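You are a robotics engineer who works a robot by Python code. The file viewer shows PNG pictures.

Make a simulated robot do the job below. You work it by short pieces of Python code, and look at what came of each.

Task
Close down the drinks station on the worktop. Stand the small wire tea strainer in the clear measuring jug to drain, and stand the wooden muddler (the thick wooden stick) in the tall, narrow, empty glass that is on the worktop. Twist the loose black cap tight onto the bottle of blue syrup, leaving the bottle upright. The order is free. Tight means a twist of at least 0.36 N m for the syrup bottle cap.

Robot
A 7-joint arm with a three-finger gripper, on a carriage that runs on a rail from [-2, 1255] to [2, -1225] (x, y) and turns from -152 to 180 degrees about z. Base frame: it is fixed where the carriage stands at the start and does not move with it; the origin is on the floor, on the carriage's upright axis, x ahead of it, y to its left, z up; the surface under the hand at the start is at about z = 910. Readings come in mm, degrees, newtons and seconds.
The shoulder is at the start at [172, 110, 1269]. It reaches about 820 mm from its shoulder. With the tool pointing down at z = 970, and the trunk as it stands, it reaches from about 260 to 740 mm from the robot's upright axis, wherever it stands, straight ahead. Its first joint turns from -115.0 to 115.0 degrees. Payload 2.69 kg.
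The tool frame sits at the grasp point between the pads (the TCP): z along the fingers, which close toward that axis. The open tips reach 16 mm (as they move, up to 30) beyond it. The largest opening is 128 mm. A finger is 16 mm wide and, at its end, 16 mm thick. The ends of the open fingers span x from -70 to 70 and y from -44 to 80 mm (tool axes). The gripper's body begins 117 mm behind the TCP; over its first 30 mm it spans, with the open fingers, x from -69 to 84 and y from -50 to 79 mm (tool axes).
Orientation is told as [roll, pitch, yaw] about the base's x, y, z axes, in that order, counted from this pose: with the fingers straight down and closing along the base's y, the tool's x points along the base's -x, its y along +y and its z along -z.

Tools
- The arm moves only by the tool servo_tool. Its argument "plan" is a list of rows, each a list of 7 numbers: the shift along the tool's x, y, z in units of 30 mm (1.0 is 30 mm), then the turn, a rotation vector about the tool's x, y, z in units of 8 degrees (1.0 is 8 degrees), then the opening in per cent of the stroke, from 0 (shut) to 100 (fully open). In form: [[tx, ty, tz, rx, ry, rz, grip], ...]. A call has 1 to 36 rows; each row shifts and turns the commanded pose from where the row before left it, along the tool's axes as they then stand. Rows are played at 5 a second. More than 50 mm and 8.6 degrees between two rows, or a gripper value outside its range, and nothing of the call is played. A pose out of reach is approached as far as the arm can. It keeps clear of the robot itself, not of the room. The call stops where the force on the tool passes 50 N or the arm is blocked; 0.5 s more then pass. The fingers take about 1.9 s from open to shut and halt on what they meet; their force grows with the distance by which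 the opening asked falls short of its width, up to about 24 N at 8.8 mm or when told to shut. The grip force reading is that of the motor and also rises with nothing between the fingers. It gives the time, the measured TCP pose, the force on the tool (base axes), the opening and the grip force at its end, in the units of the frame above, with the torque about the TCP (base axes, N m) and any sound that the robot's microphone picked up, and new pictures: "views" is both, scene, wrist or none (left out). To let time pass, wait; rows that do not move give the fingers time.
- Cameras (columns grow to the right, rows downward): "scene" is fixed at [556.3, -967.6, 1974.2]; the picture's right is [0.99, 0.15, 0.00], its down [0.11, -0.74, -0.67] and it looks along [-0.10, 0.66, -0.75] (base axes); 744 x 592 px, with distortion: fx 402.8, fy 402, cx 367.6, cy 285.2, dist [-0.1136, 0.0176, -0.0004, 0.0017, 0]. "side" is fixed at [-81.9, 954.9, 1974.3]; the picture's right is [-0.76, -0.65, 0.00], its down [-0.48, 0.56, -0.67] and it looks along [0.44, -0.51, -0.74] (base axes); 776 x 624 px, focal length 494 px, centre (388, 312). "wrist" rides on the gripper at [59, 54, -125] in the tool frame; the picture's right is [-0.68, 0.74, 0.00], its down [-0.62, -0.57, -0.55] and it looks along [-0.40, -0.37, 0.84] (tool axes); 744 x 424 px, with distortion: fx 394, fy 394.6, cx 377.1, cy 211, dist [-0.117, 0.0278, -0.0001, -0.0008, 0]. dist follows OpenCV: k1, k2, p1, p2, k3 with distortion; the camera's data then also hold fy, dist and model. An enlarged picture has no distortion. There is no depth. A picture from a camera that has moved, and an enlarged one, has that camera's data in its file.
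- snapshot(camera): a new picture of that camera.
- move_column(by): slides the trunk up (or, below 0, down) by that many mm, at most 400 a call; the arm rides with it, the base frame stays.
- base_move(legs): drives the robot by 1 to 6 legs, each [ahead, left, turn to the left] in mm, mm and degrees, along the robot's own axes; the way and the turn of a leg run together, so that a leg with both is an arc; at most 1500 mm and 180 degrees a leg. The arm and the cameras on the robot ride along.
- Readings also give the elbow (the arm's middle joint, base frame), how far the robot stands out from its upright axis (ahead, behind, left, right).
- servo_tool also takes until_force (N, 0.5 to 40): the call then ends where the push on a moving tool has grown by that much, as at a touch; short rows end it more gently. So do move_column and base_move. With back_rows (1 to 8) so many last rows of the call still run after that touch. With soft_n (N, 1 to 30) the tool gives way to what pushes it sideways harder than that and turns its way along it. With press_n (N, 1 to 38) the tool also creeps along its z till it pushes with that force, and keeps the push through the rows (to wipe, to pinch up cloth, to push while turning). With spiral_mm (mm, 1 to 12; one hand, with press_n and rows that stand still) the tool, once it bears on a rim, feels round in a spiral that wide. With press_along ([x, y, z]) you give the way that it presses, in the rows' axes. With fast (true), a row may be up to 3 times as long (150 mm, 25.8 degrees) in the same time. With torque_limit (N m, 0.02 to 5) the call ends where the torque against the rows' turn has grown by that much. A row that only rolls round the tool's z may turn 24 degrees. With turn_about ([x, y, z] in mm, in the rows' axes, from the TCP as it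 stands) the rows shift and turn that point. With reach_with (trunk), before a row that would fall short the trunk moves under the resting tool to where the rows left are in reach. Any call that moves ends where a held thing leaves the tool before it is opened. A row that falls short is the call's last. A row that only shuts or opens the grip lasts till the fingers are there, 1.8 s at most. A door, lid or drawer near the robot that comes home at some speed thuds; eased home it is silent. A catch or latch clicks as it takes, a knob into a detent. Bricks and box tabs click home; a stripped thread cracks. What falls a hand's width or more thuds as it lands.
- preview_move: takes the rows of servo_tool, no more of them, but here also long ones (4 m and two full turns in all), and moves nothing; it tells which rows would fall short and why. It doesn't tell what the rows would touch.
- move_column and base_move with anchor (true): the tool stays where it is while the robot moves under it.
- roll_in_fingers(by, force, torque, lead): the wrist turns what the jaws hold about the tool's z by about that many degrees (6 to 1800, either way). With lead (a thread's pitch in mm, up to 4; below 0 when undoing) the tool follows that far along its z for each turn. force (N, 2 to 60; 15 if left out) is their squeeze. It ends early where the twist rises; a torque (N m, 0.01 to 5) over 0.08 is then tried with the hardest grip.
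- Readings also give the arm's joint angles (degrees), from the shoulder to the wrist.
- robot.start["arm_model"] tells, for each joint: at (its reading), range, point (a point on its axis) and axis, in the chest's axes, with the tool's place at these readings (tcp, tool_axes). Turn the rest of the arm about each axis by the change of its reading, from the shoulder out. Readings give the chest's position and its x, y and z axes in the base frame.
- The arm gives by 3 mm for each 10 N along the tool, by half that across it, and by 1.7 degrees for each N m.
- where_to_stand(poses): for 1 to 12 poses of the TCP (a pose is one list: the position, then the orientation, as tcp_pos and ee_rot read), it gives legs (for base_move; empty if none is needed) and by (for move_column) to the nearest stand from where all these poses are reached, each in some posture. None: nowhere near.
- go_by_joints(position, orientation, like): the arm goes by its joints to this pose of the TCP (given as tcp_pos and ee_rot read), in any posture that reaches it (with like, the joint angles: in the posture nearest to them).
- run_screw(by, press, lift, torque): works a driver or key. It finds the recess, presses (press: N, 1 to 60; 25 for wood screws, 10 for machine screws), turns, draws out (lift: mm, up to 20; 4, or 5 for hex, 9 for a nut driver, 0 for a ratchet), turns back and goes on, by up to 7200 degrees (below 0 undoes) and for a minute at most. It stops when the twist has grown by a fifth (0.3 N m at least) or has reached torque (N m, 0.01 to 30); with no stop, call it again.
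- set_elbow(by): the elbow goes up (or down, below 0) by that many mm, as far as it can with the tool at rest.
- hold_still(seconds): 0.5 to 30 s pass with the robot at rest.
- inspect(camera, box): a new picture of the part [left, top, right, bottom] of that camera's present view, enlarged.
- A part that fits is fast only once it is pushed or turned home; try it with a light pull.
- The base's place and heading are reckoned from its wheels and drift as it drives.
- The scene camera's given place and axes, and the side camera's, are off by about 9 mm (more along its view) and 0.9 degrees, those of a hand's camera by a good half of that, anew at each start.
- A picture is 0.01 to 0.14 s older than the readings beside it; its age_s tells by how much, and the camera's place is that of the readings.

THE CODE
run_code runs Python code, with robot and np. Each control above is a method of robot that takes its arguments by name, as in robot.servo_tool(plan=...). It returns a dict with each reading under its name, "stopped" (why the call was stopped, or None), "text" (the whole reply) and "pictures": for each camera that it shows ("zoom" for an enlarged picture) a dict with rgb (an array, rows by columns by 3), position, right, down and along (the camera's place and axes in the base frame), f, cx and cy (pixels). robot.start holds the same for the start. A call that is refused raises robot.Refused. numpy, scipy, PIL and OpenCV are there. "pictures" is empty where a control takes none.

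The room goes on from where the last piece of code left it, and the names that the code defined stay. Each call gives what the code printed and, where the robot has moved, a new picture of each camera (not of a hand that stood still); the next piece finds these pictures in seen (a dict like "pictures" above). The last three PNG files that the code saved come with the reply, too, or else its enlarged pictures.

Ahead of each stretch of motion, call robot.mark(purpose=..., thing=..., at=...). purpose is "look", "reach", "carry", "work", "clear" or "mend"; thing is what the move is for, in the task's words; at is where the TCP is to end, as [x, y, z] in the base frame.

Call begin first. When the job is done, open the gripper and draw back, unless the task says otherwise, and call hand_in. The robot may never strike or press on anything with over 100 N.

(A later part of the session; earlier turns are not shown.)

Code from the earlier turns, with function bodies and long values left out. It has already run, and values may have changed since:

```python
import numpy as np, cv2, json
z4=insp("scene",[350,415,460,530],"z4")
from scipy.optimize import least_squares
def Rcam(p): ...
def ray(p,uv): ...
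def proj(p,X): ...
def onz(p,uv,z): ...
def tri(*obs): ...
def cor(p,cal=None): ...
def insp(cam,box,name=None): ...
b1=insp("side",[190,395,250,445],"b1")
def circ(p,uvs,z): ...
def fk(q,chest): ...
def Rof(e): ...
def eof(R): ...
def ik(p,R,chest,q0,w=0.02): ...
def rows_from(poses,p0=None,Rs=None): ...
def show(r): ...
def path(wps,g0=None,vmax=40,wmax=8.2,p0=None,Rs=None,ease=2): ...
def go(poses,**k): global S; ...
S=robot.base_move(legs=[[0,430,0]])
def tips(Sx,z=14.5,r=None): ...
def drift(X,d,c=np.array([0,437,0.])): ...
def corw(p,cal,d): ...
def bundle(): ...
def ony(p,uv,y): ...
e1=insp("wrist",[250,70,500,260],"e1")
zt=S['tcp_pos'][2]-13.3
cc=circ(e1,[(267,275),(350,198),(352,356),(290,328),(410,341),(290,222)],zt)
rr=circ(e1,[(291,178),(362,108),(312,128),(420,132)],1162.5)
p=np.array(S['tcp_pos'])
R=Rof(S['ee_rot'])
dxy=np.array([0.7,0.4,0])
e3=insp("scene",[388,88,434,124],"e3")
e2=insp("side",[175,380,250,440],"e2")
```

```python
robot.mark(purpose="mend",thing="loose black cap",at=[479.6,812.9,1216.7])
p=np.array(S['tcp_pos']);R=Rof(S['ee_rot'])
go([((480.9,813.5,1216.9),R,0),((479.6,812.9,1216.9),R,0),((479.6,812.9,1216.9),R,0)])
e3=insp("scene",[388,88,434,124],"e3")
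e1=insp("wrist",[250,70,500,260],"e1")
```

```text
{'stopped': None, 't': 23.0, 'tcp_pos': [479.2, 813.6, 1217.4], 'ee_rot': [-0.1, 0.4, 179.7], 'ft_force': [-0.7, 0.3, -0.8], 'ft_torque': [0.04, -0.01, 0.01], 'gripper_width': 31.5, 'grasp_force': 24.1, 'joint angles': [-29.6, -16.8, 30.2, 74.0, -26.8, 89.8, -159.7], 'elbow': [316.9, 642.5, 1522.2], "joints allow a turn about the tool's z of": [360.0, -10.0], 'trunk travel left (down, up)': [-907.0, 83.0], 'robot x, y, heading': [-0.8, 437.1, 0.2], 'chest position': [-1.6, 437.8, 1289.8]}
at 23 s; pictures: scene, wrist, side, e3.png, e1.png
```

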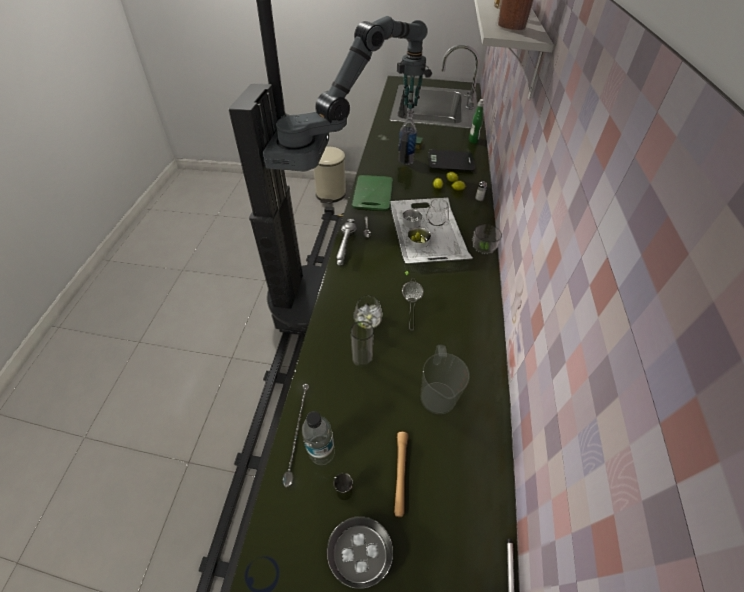

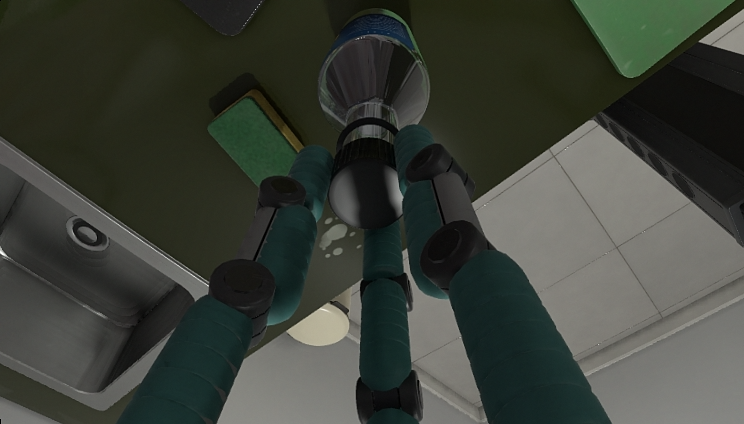

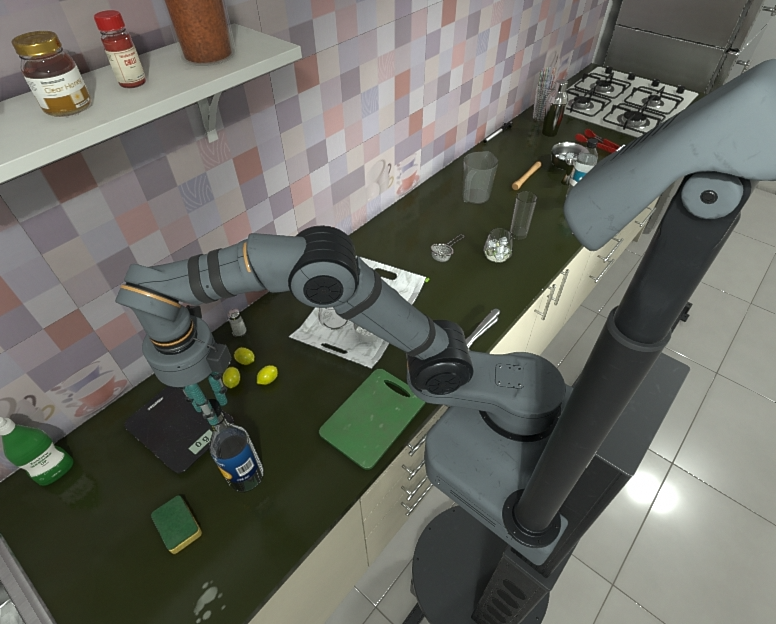

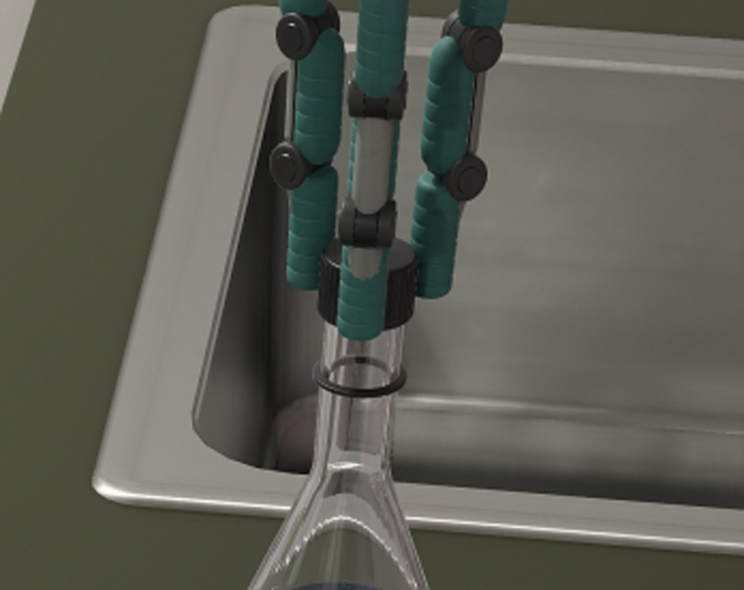

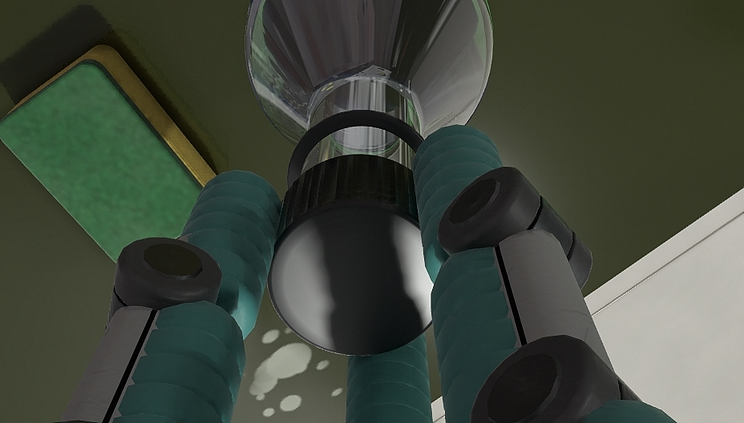

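```python
robot.mark(purpose="carry",thing="loose black cap",at=[479.6,813,1203])
p=np.array(S['tcp_pos']);R=Rof(S['ee_rot'])
go([(p+[0,-0.3,-1.5*i],R,0) for i in range(1,14)],until_force=6)
e3=insp("scene",[388,88,434,124],"e3")
e2=insp("side",[175,380,250,440],"e2")
```

```text
{'stopped': "stopped in row 13: the force on the tool changed by as much as was asked; the commanded pose now lies on the row's line, as far along as the tool got", 't': 26.1, 'tcp_pos': [478.5, 812.6, 1202.7], 'ee_rot': [-0.3, 0.2, 179.8], 'ft_force': [0.0, 0.0, 0.2], 'ft_torque': [0.03, 0.02, 0.02], 'gripper_width': 31.5, 'grasp_force': 23.2, 'joint angles': [-29.0, -17.4, 30.8, 76.6, -24.9, 85.9, -158.3], 'elbow': [318.5, 638.1, 1516.1], "joints allow a turn about the tool's z of": [350.0, -10.0], 'trunk travel left (down, up)': [-907.0, 83.0], 'robot x, y, heading': [-0.8, 437.1, 0.2], 'chest position': [-1.6, 437.7, 1289.7], 'stopped in row 13': "the force on the tool changed by as much as was asked; the commanded pose now lies on the row's line, as far along as the tool got"}
at 26 s; pictures: scene, wrist, side, e3.png, e2.png
```

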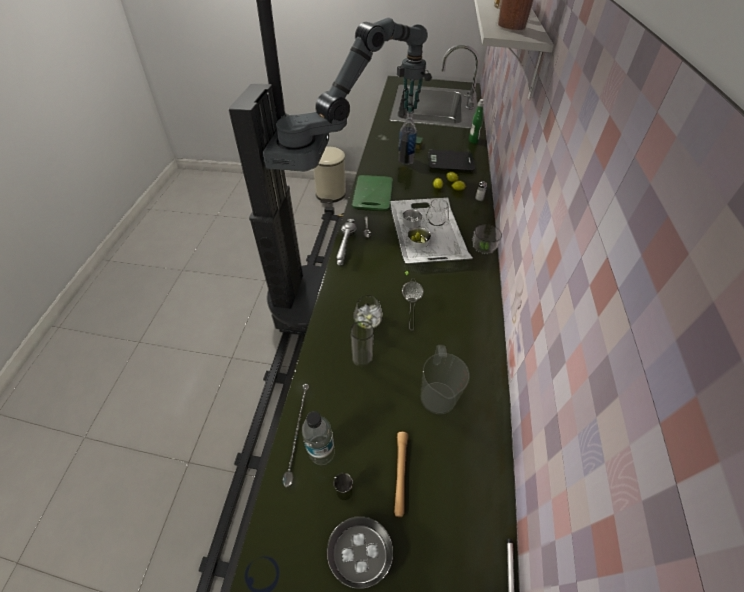

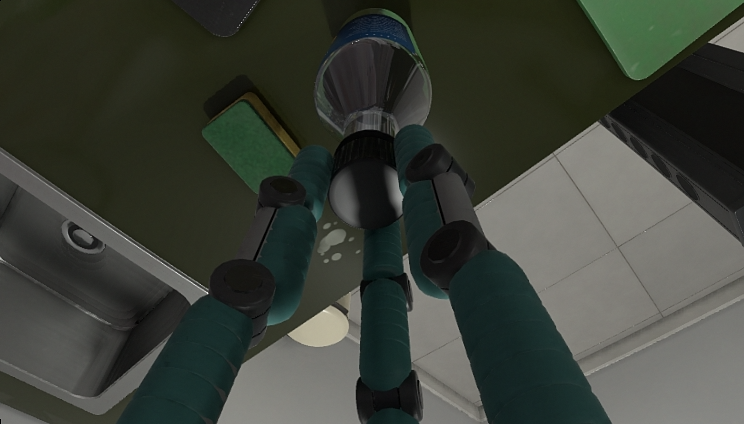

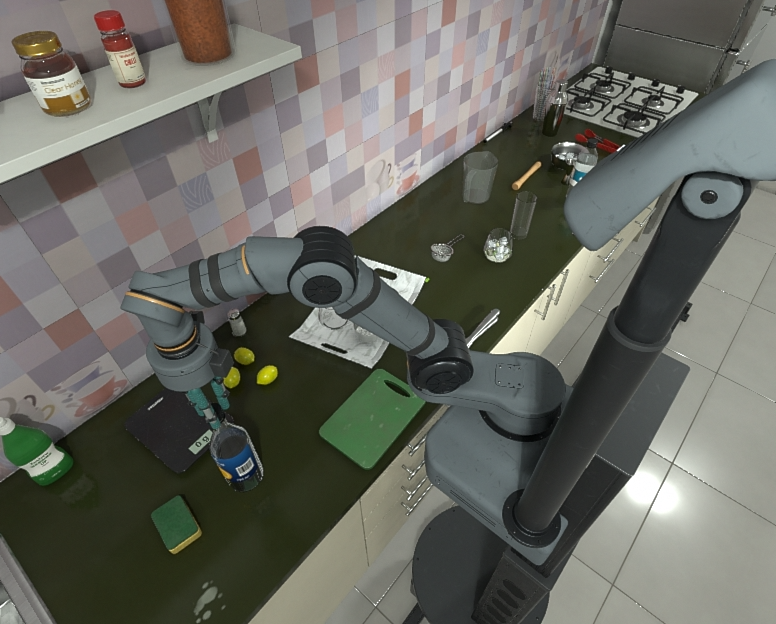

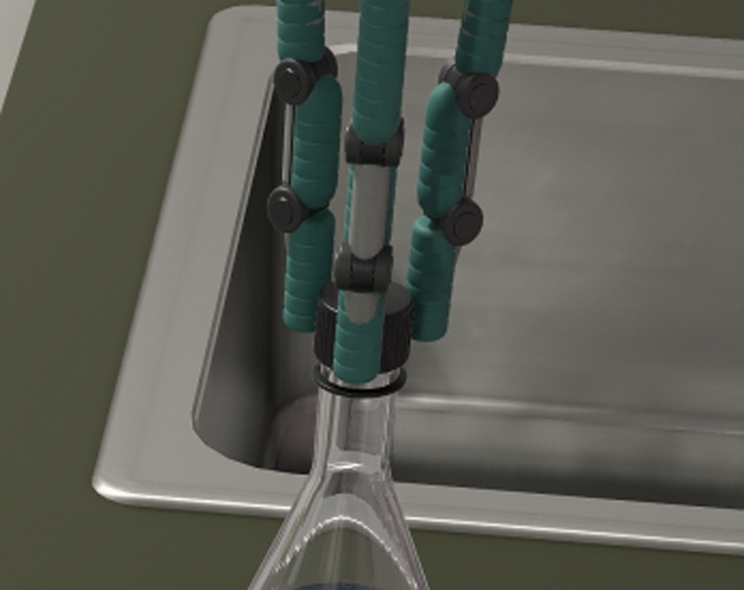

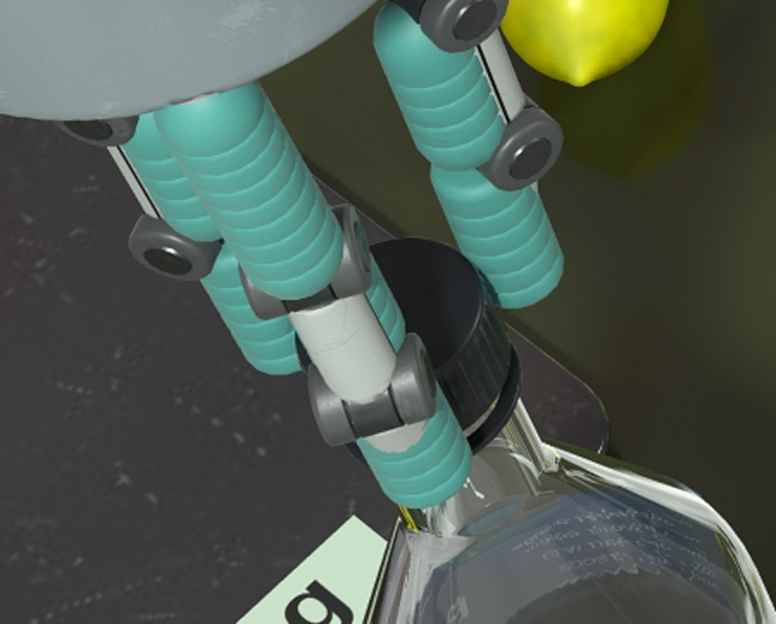

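```python
lab0=insp("side",[190,400,300,500],"lab0")
robot.mark(purpose="work",thing="loose black cap on the bottle of blue syrup",at=[479,813,1199])
plan=[[0,0,0,0,0,0,0]]+[[0,0,0,0,0,8/8,0]]+[[0,0,0,0,0,15/8,0]]*13+[[0,0,0,0,0,5.5/8,0]]*21
S=robot.servo_tool(plan=plan,press_n=15,torque_limit=0.25);show(S)
e3=insp("scene",[388,88,434,124],"e3")
lab1=insp("side",[190,400,300,500],"lab1")
```

```text
{'stopped': None, 't': 35.9, 'tcp_pos': [479.2, 812.3, 1199.8], 'ee_rot': [0.1, 0.1, -138.1], 'ft_force': [0.0, -1.8, 13.2], 'ft_torque': [-0.09, 0.16, 0.22], 'gripper_width': 31.5, 'grasp_force': 23.9, 'joint angles': [-63.5, 29.7, 33.5, 72.6, -25.9, 87.9, 146.4], 'elbow': [287.5, 682.9, 1509.6], "joints allow a turn about the tool's z of": [30.0, -330.0], 'trunk travel left (down, up)': [-907.0, 83.0], 'robot x, y, heading': [-0.8, 437.1, 0.2], 'chest position': [-1.7, 436.8, 1288.4]}
at 36 s; pictures: scene, wrist, side, lab0.png, e3.png, lab1.png
```

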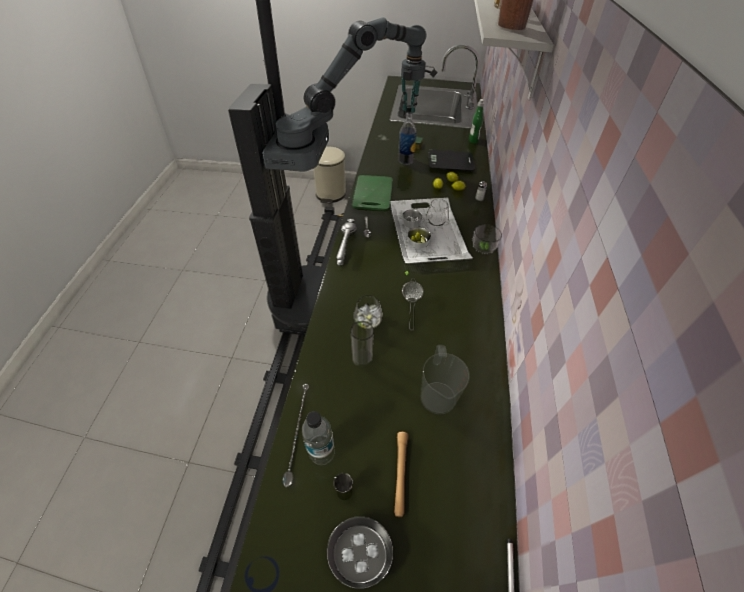

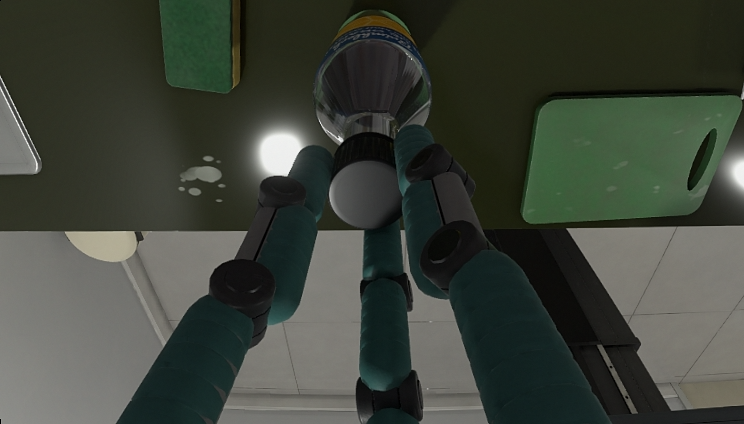

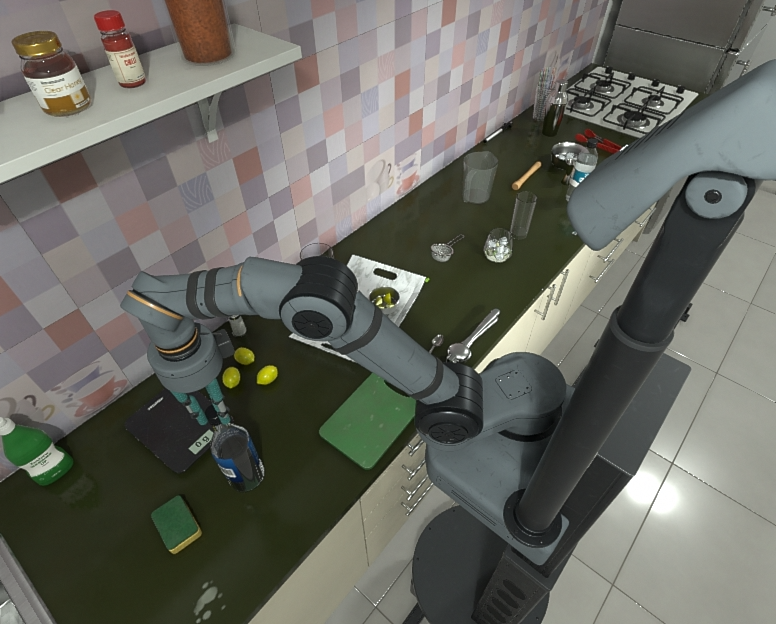

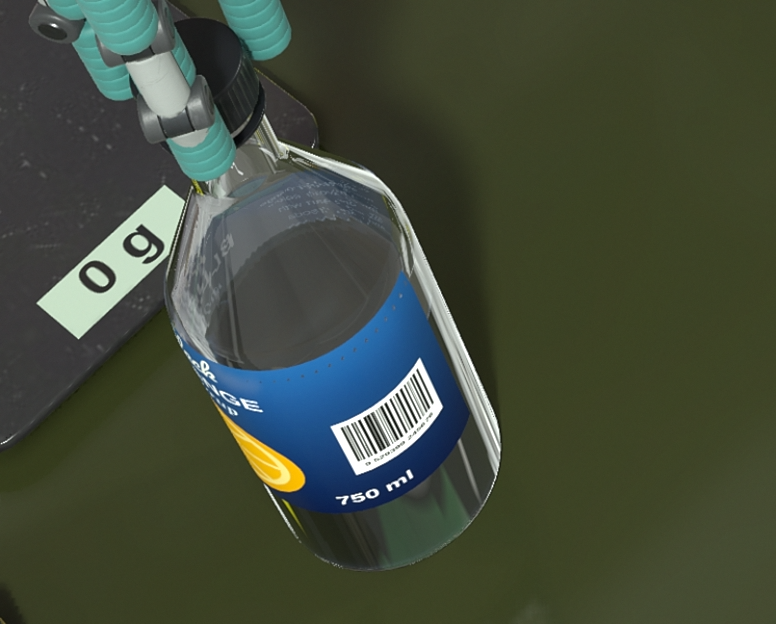

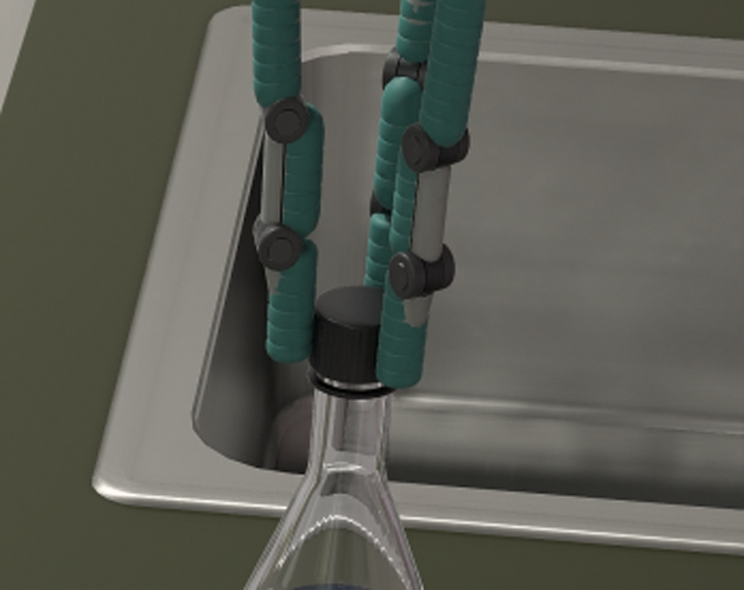

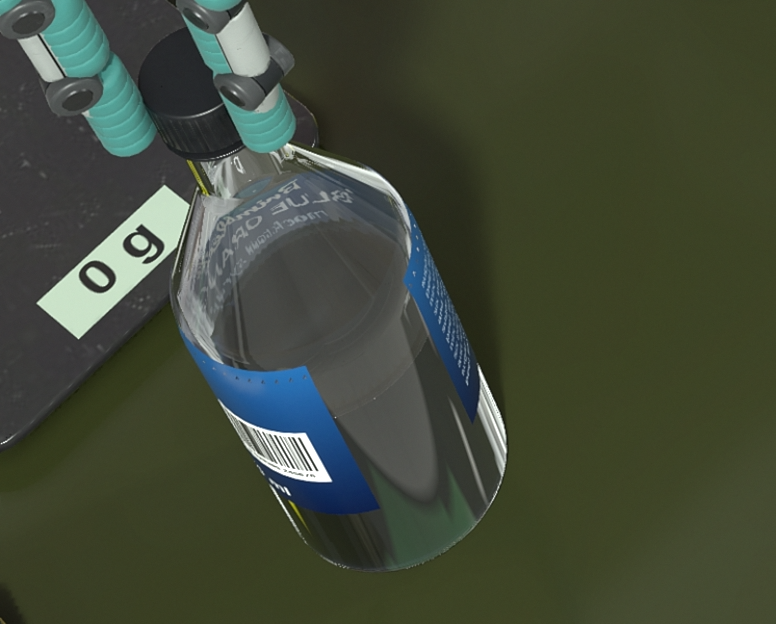

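```python
S=robot.servo_tool(plan=[[0,0,0,0,0,0,0]]*4,press_n=33);show(S)
e3=insp("scene",[388,88,434,124],"e3")
lab2=insp("side",[190,400,300,500],"lab2")
```

```text
{'stopped': None, 't': 36.9, 'tcp_pos': [478.8, 812.1, 1199.7], 'ee_rot': [0.1, 0.4, -138.2], 'ft_force': [1.8, 0.2, 32.9], 'mean force': [1.17, -0.52, 28.37], 'ft_torque': [-0.06, 0.28, 0.14], 'gripper_width': 31.9, 'grasp_force': 24.2, 'joint angles': [-63.6, 30.0, 33.6, 72.8, -25.5, 87.1, 146.6], 'elbow': [285.4, 684.4, 1510.7], "joints allow a turn about the tool's z of": [30.0, -330.0], 'trunk travel left (down, up)': [-907.0, 83.0], 'robot x, y, heading': [-0.8, 437.2, 0.2], 'chest position': [-2.7, 435.5, 1290.4]}
at 37 s; pictures: scene, wrist, side, e3.png, lab2.png
```

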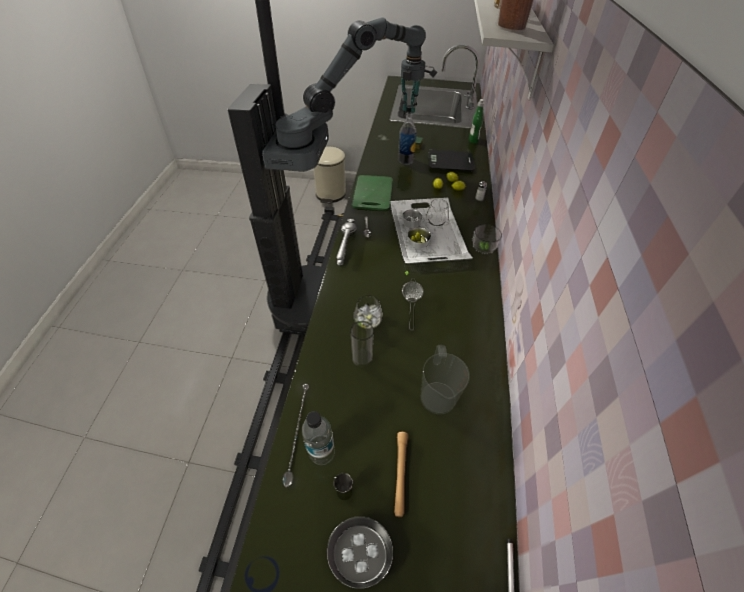

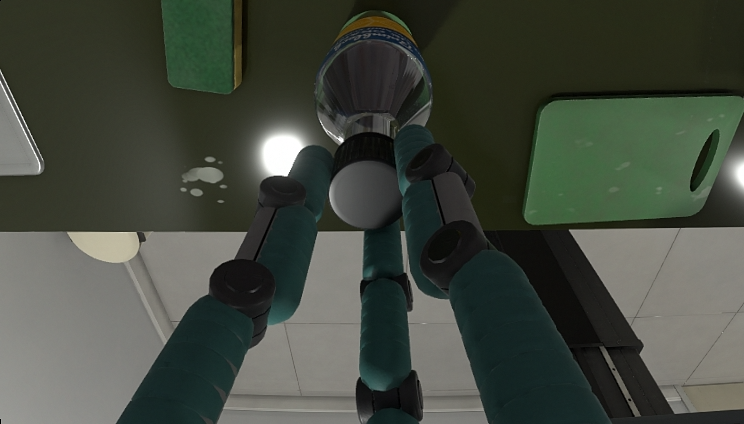

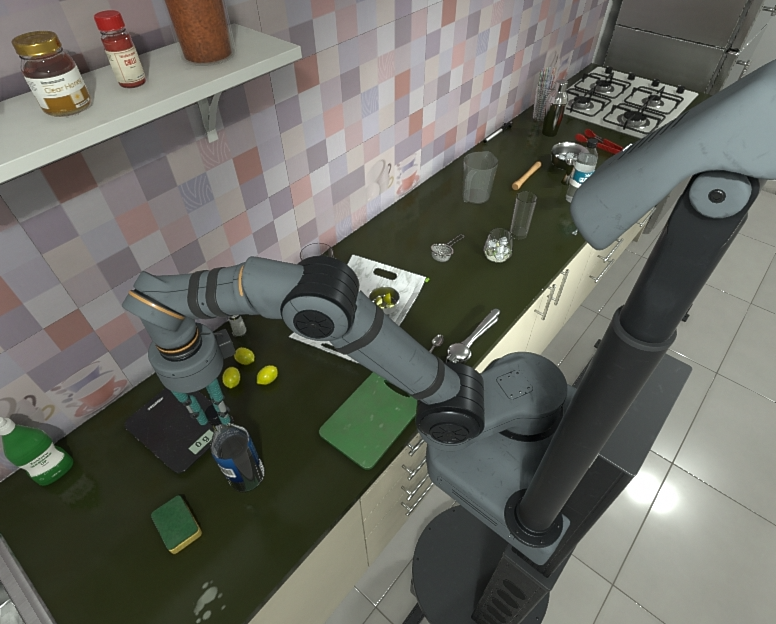

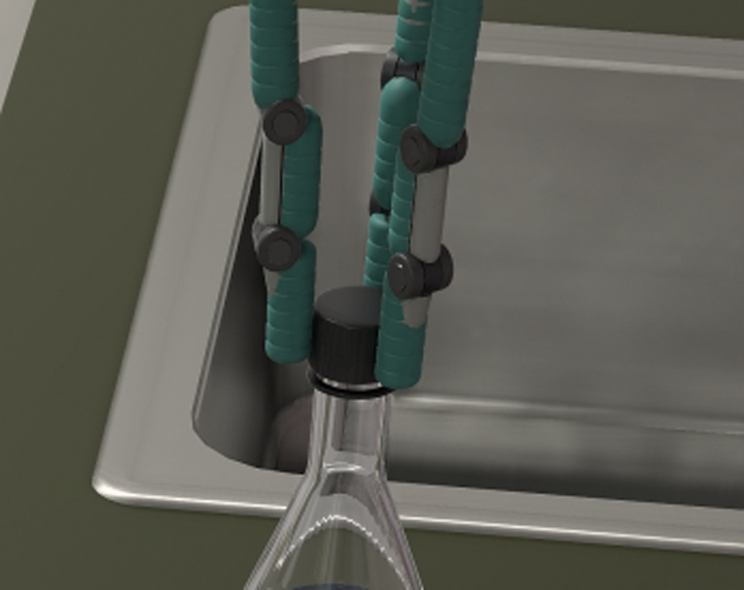

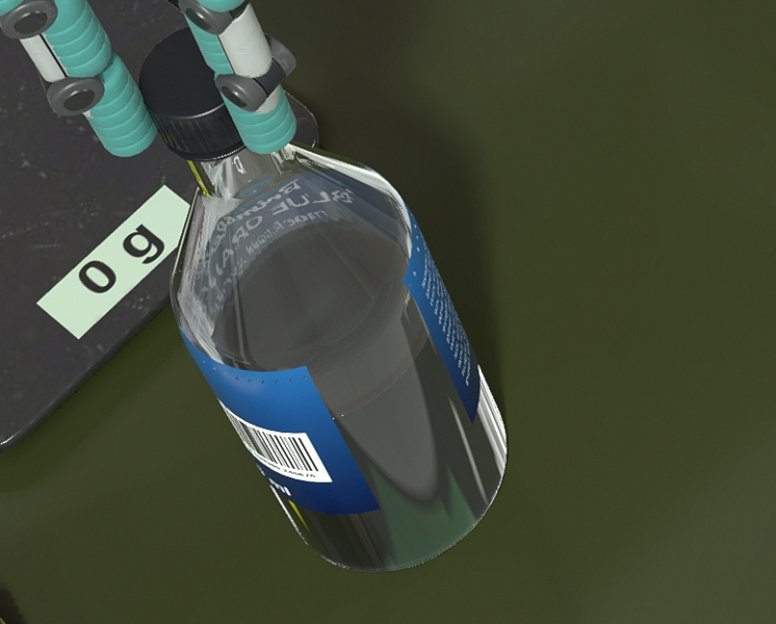

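```python
S=robot.servo_tool(plan=[[0,0,0,0,0,0,0]]+[[0,0,0,0,0,1.2/8,0]]*10,press_n=38,torque_limit=0.36);show(S)
e3=insp("scene",[388,88,434,124],"e3")
lab3=insp("side",[190,400,300,500],"lab3")
```

```text
{'stopped': None, 't': 41.0, 'tcp_pos': [477.2, 813.5, 1199.2], 'ee_rot': [0.1, 1.3, -149.4], 'ft_force': [-0.7, 0.0, 39.5], 'ft_torque': [-0.23, -0.01, 0.5], 'gripper_width': 31.9, 'grasp_force': 23.4, 'joint angles': [-65.5, 32.3, 33.6, 73.0, -25.2, 86.0, 157.9], 'elbow': [282.5, 684.1, 1508.4], "joints allow a turn about the tool's z of": [20.0, -350.0], 'trunk travel left (down, up)': [-907.0, 83.0], 'robot x, y, heading': [-0.8, 437.1, 0.2], 'chest position': [-4.4, 435.5, 1289.7]}
at 41 s; pictures: scene, wrist, side, e3.png, lab3.png
```

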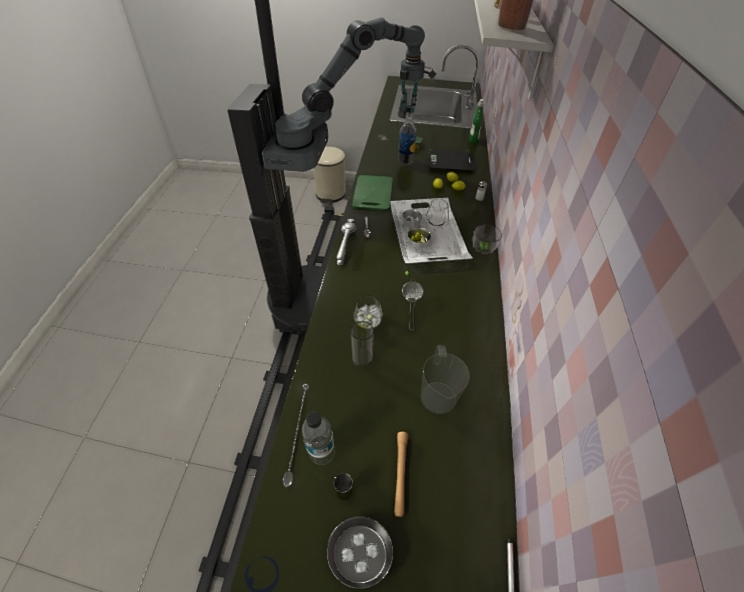

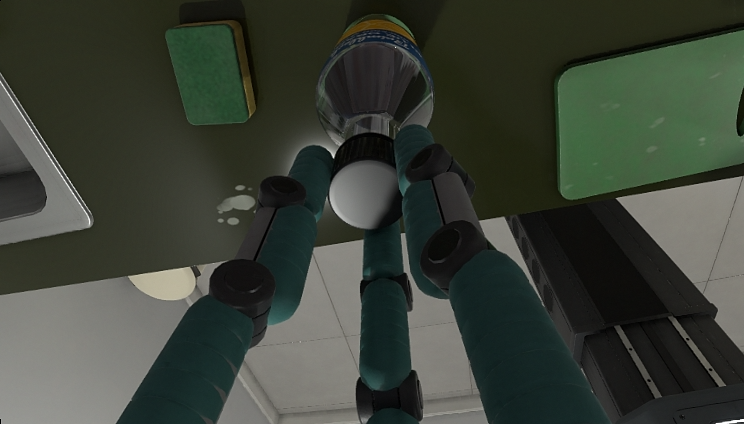

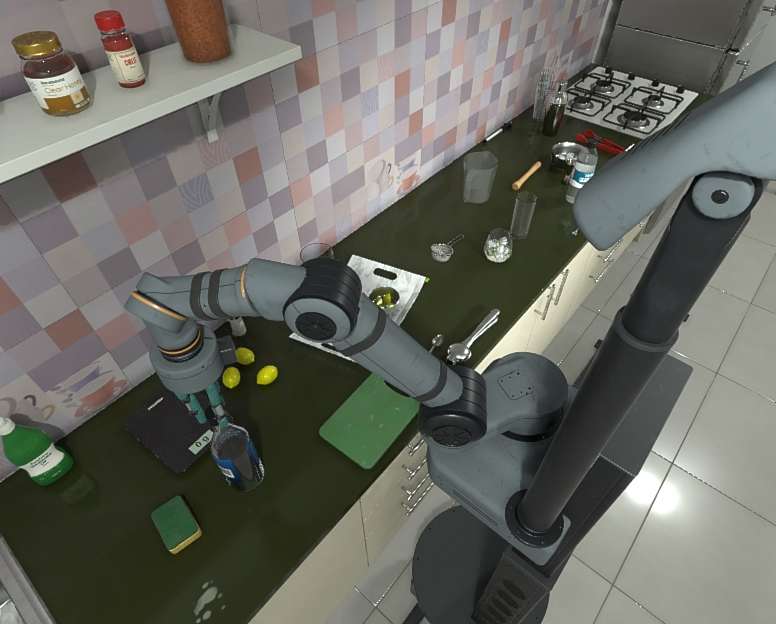

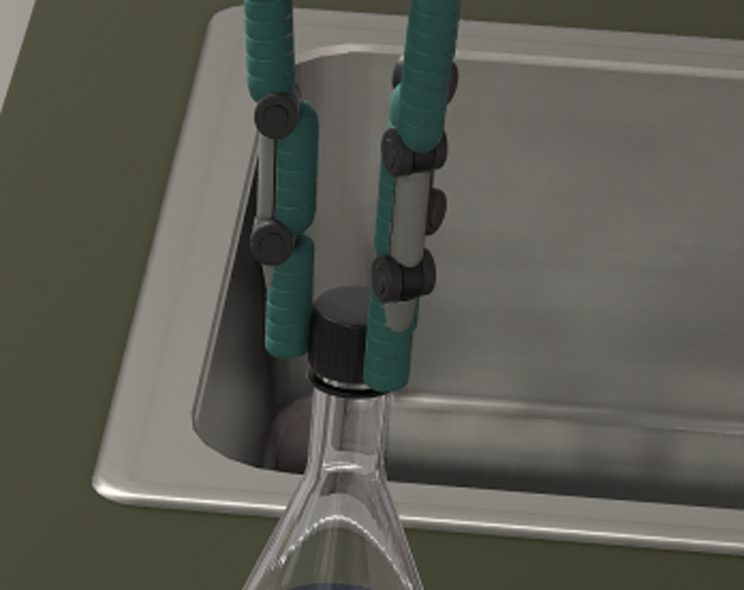

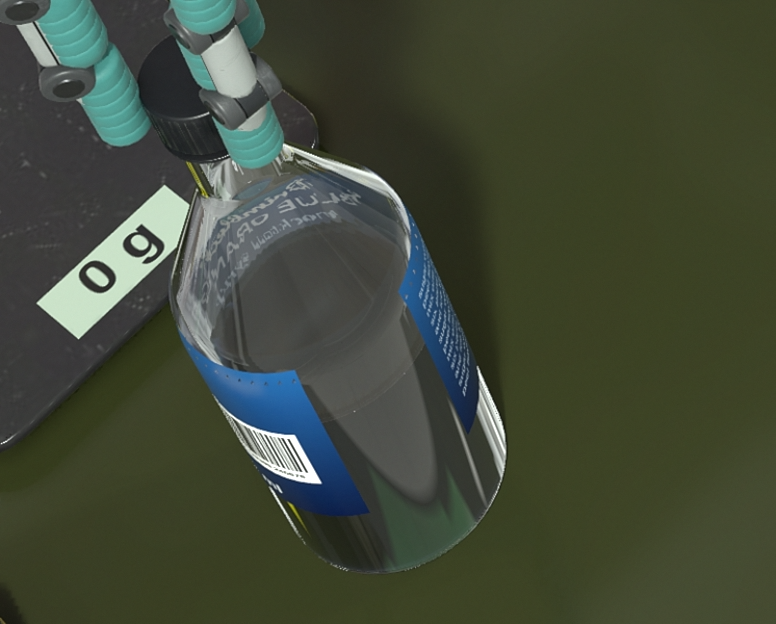

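```python
robot.mark(purpose="clear",thing="bottle of blue syrup",at=[478,813,1270])
plan=[[0,0,-5/30,0,0,-0.4/8,0],[0,0,-4.5/30,0,0,-0.2/8,0],[0,0,0,0,0,0,45],[0,0,-10/30,0,0,0,45],[0,0,-20/30,0,0,-4/8,45],[0,0,-25/30,0,0,-8/8,45],[0,0,-15/30,0,0,-8/8,45]]
S=robot.servo_tool(plan=plan);show(S)
lab4=insp("side",[190,395,300,495],"lab4")
f1=insp("scene",[375,270,455,335],"f1")
f2=insp("side",[420,222,480,270],"f2")
```

```text
{'stopped': None, 't': 43.2, 'tcp_pos': [478.4, 813.9, 1261.0], 'ee_rot': [0.4, 0.2, -129.7], 'ft_force': [0.0, 0.9, -0.4], 'ft_torque': [-0.03, -0.01, 0.03], 'gripper_width': 57.5, 'grasp_force': 0.0, 'joint angles': [-56.6, 20.4, 30.6, 62.5, -33.1, 104.6, 133.2], 'elbow': [286.6, 673.3, 1520.6], "joints allow a turn about the tool's z of": [80.0, -310.0], 'trunk travel left (down, up)': [-907.0, 83.0], 'robot x, y, heading': [-0.8, 437.1, 0.2], 'chest position': [0.5, 437.8, 1288.4]}
at 43 s; pictures: scene, wrist, side, lab4.png, f1.png, f2.png
```

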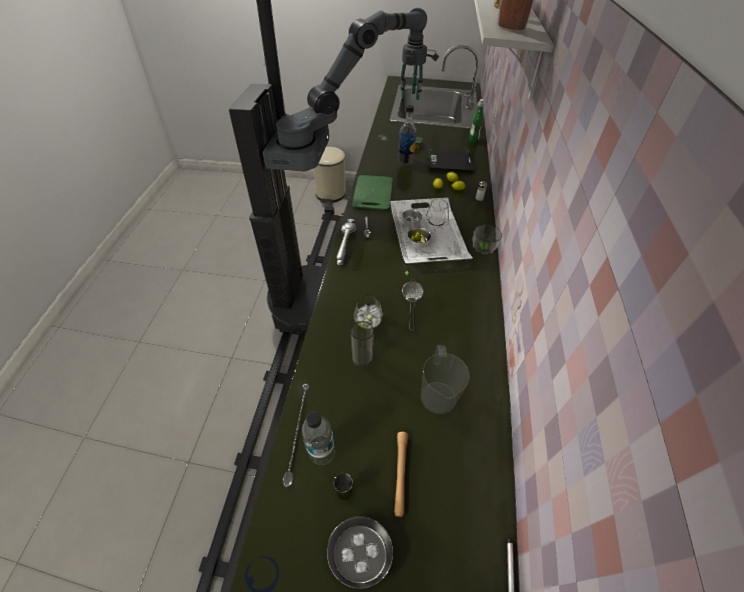

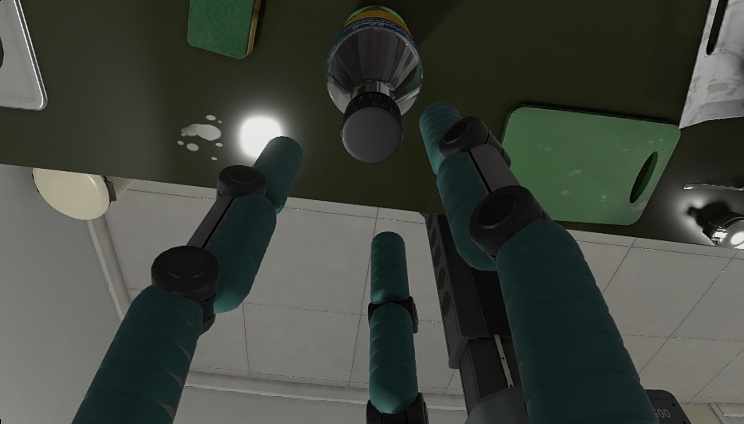

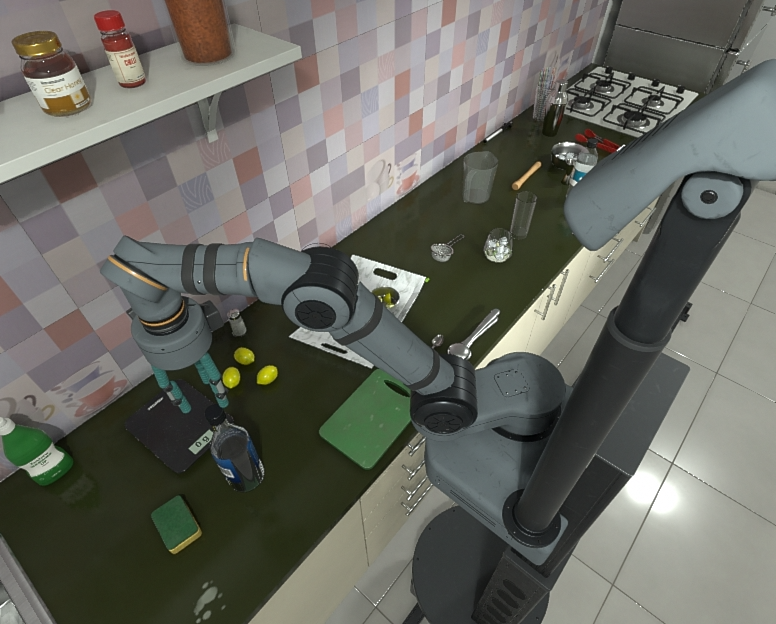

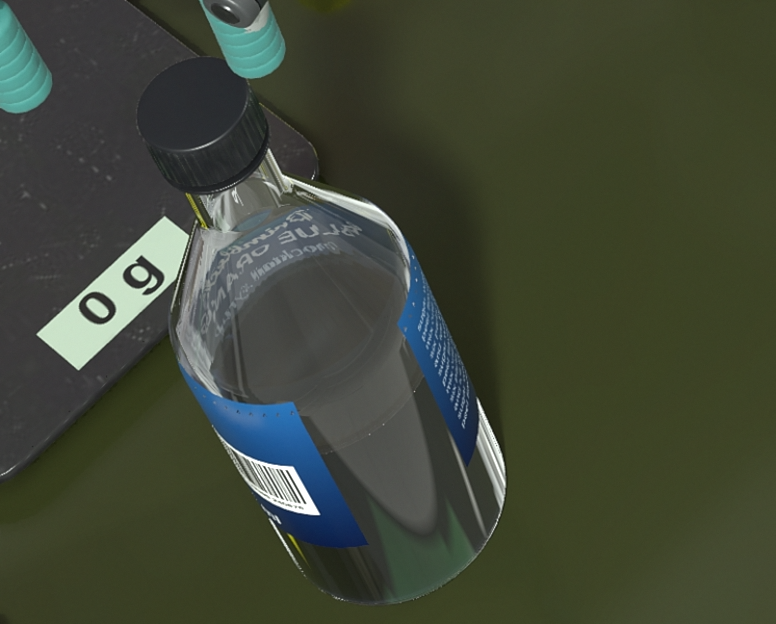

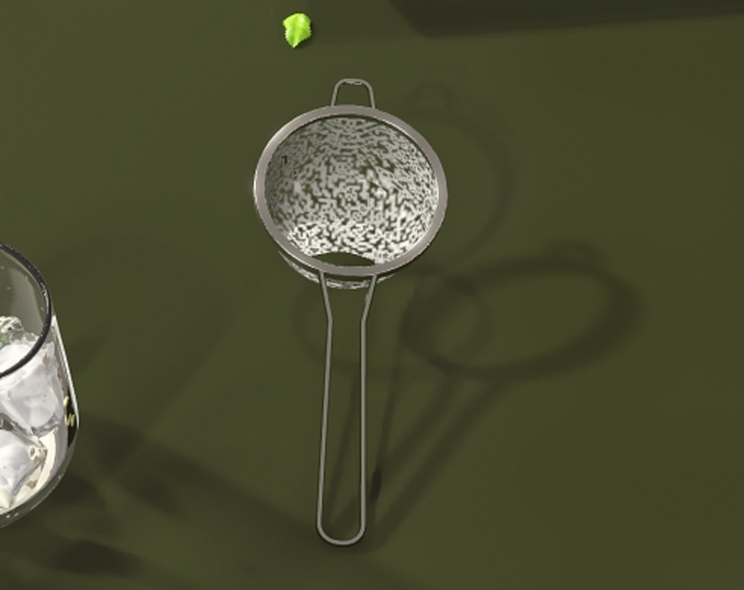

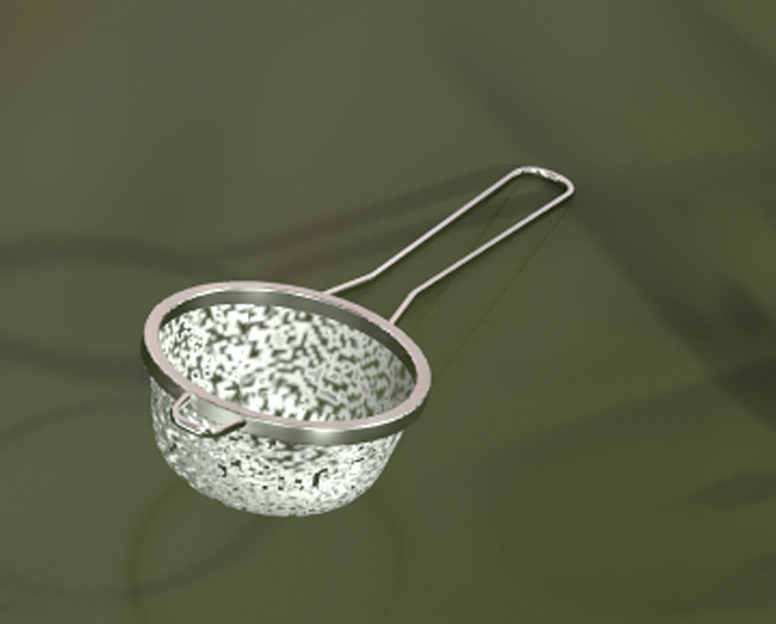

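```python
def T2(a,ua,b,ub): return tri((cor(a),ua),(cor(b),ub))
ST={}
for n,ua,ub in [('end',(341,544),(545,172)),('kinkL',(330,320),(413,293)),('kinkR',(363,322),(373,277)),('rim',(350.5,189),(288,355)),('hook',(354,81),(197,430)),('endL',(319,527),(570,192)),('endR',(364,528),(515,173))]:
    X,e=T2(f1,ua,f2,ub);ST[n]=X;print(n,X,e)
print('rim dia',np.linalg.norm(onz(cor(f1),(254,188),946)-onz(cor(f1),(447,193),946)))
g1=insp("scene",[405,338,490,418],"g1")
g2=insp("side",[450,145,555,245],"g2")
g3=insp("scene",[325,290,410,370],"g3")
```

```text
end [ 591.4 -196.   912.5] [1.3 1.3]
kinkL [ 577.5 -112.4  933.2] [0.3 0.3]
kinkR [ 589.3 -111.3  933. ] [0. 0.]
rim [579.3 -59.7 946.5] [0. 0.]
hook [575.  -14.1 955.7] [1.1 1.1]
endL [ 582.  -191.6  914. ] [0.2 0.2]
endR [ 597.7 -189.2  913.7] [0.1 0.1]
rim dia 71.88084017719768
at 43 s; pictures: g1.png, g2.png, g3.png
```

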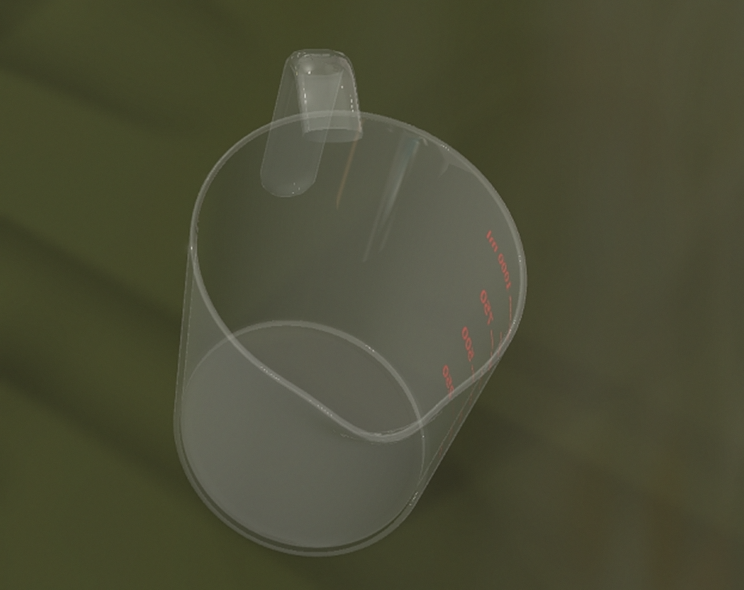

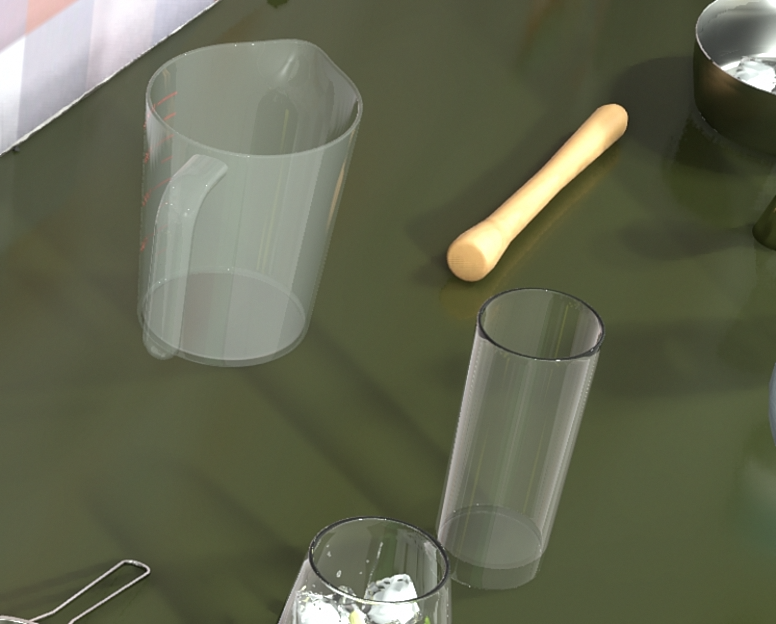

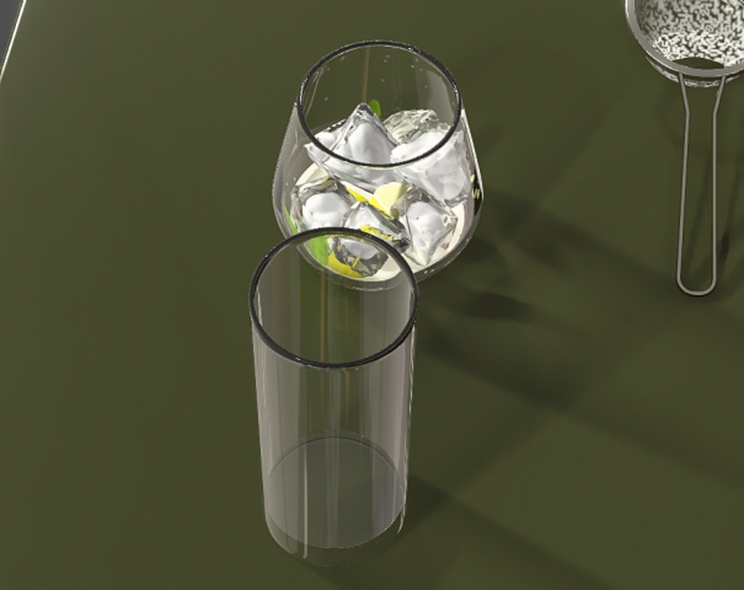

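```python
def circ2(obs,x0):
    def res(x): return np.array([np.linalg.norm(onz(cor(p),uv,x[2])[:2]-x[:2])-x[3] for p,uvs in obs for uv in uvs])
    s=least_squares(res,x0);return s.x,np.abs(s.fun).max().round(1)
print('jug rim',circ2([(g1,[(192,240),(335,113),(524,275),(230,152),(450,150),(228,333)]),(g2,[(148,95),(270,155),(361,105),(190,139),(335,143),(185,53)])],[686,-427,1050,57]))
print('jug floor',circ2([(g1,[(181,430),(290,322),(424,440),(320,545),(375,352),(220,510)]),(g2,[(143,315),(220,272),(305,320),(230,361)])],[686,-427,915,47]))
print('spout',T2(g1,(382,438),g2,(305,41)))
print('glass rim',circ2([(g3,[(249,299),(338,226),(419,295),(330,369)]),(g2,[(477,320),(535,288),(605,330),(548,361)])],[451,-326,1058,30]))
print('glass floor',circ2([(g3,[(267,495),(338,437),(404,490),(335,549)]),(g2,[(441,535),(490,505),(543,540),(495,568)])],[451,-326,925,28]))
print('mud head',T2(z4,(357,100),g2,(468,262)),'tail',T2(z4,(341,508),g2,(615,115)))
for v,l,r in [(100,331,382),(160,335,374),(290,332,366),(400,325,366),(485,319,366),(508,324,359)]:
    a=onz(cor(z4),(l,v),924);b=onz(cor(z4),(r,v),924);print((a+b)/2,np.linalg.norm(a-b))
g4=insp("scene",[280,400,440,592],"g4")
g5=insp("side",[500,130,610,215],"g5")
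```

```text
jug rim (array([ 684.8, -420.5, 1055.8,   58.9]), np.float64(1.2))
jug floor (array([ 684.5, -418.7,  913.4,   47.2]), np.float64(1.8))
spout (array([ 695.4, -489.3, 1056.1]), array([1., 1.]))
glass rim (array([ 451.3, -325.2, 1059.3,   32.1]), np.float64(0.5))
glass floor (array([ 451.8, -326.4,  922.6,   27.3]), np.float64(1.2))
mud head (array([ 596.8, -547.7,  921.5]), array([0., 0.])) tail (array([ 608.3, -746.9,  923.4]), array([0.2, 0.2]))
[ 596.4 -548.7  924. ] 28.300757429452858
[ 598.5 -581.4  924. ] 21.191726342925385
[ 602.1 -647.8  924. ] 17.6781361396253
[ 605.4 -699.6  924. ] 20.567513544800303
[ 607.8 -737.2  924. ] 22.95312574500671
[ 608.3 -747.   924. ] 16.971133035187044
at 43 s; pictures: g4.png, g5.png
```

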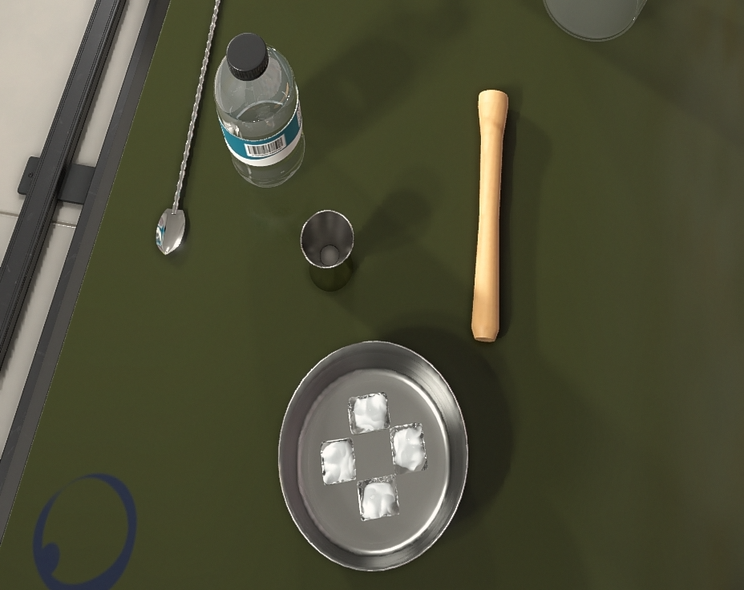

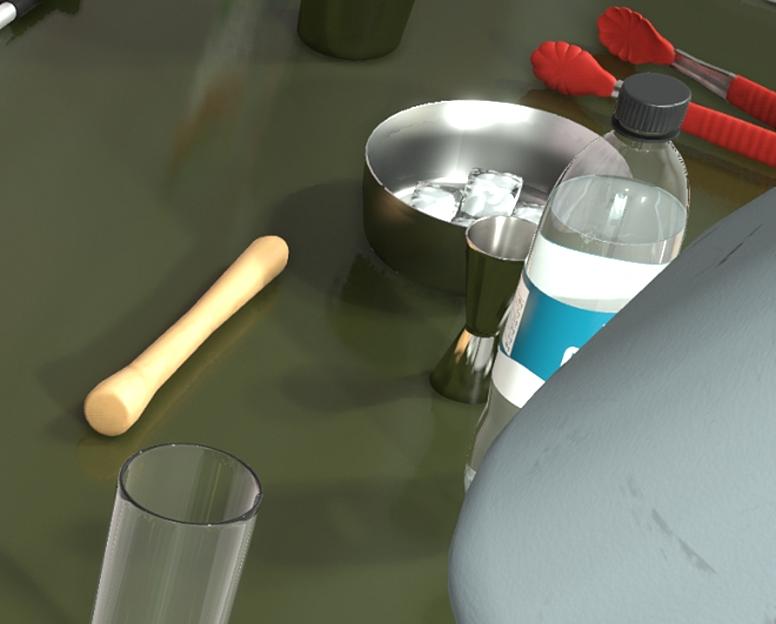

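```python
h1=insp("side",[115,290,260,425],"h1")
h2=insp("scene",[380,38,450,104],"h2")
print('water cap',T2(g4,(246,51),g5,(656,89)),'jigger',T2(g4,(327,238),g5,(505,237)),'bowl',T2(g4,(373,456),g5,(497,160)))
print(circ2([(g4,[(279,460),(372,341),(467,450),(372,571)]),(g5,[(365,150),(480,100),(420,208),(590,125)])],[530,-850,980,80]))
```

```text
water cap (array([ 395.2, -626.6, 1143.3]), array([0.1, 0.1])) jigger (array([ 471.2, -710.5,  998.6]), array([0.9, 0.9])) bowl (array([ 531.9, -844.5,  961.9]), array([1., 1.]))
(array([ 530.1, -840.8,  962.3,   71.5]), np.float64(2.0))
at 43 s; pictures: h1.png, h2.png
```

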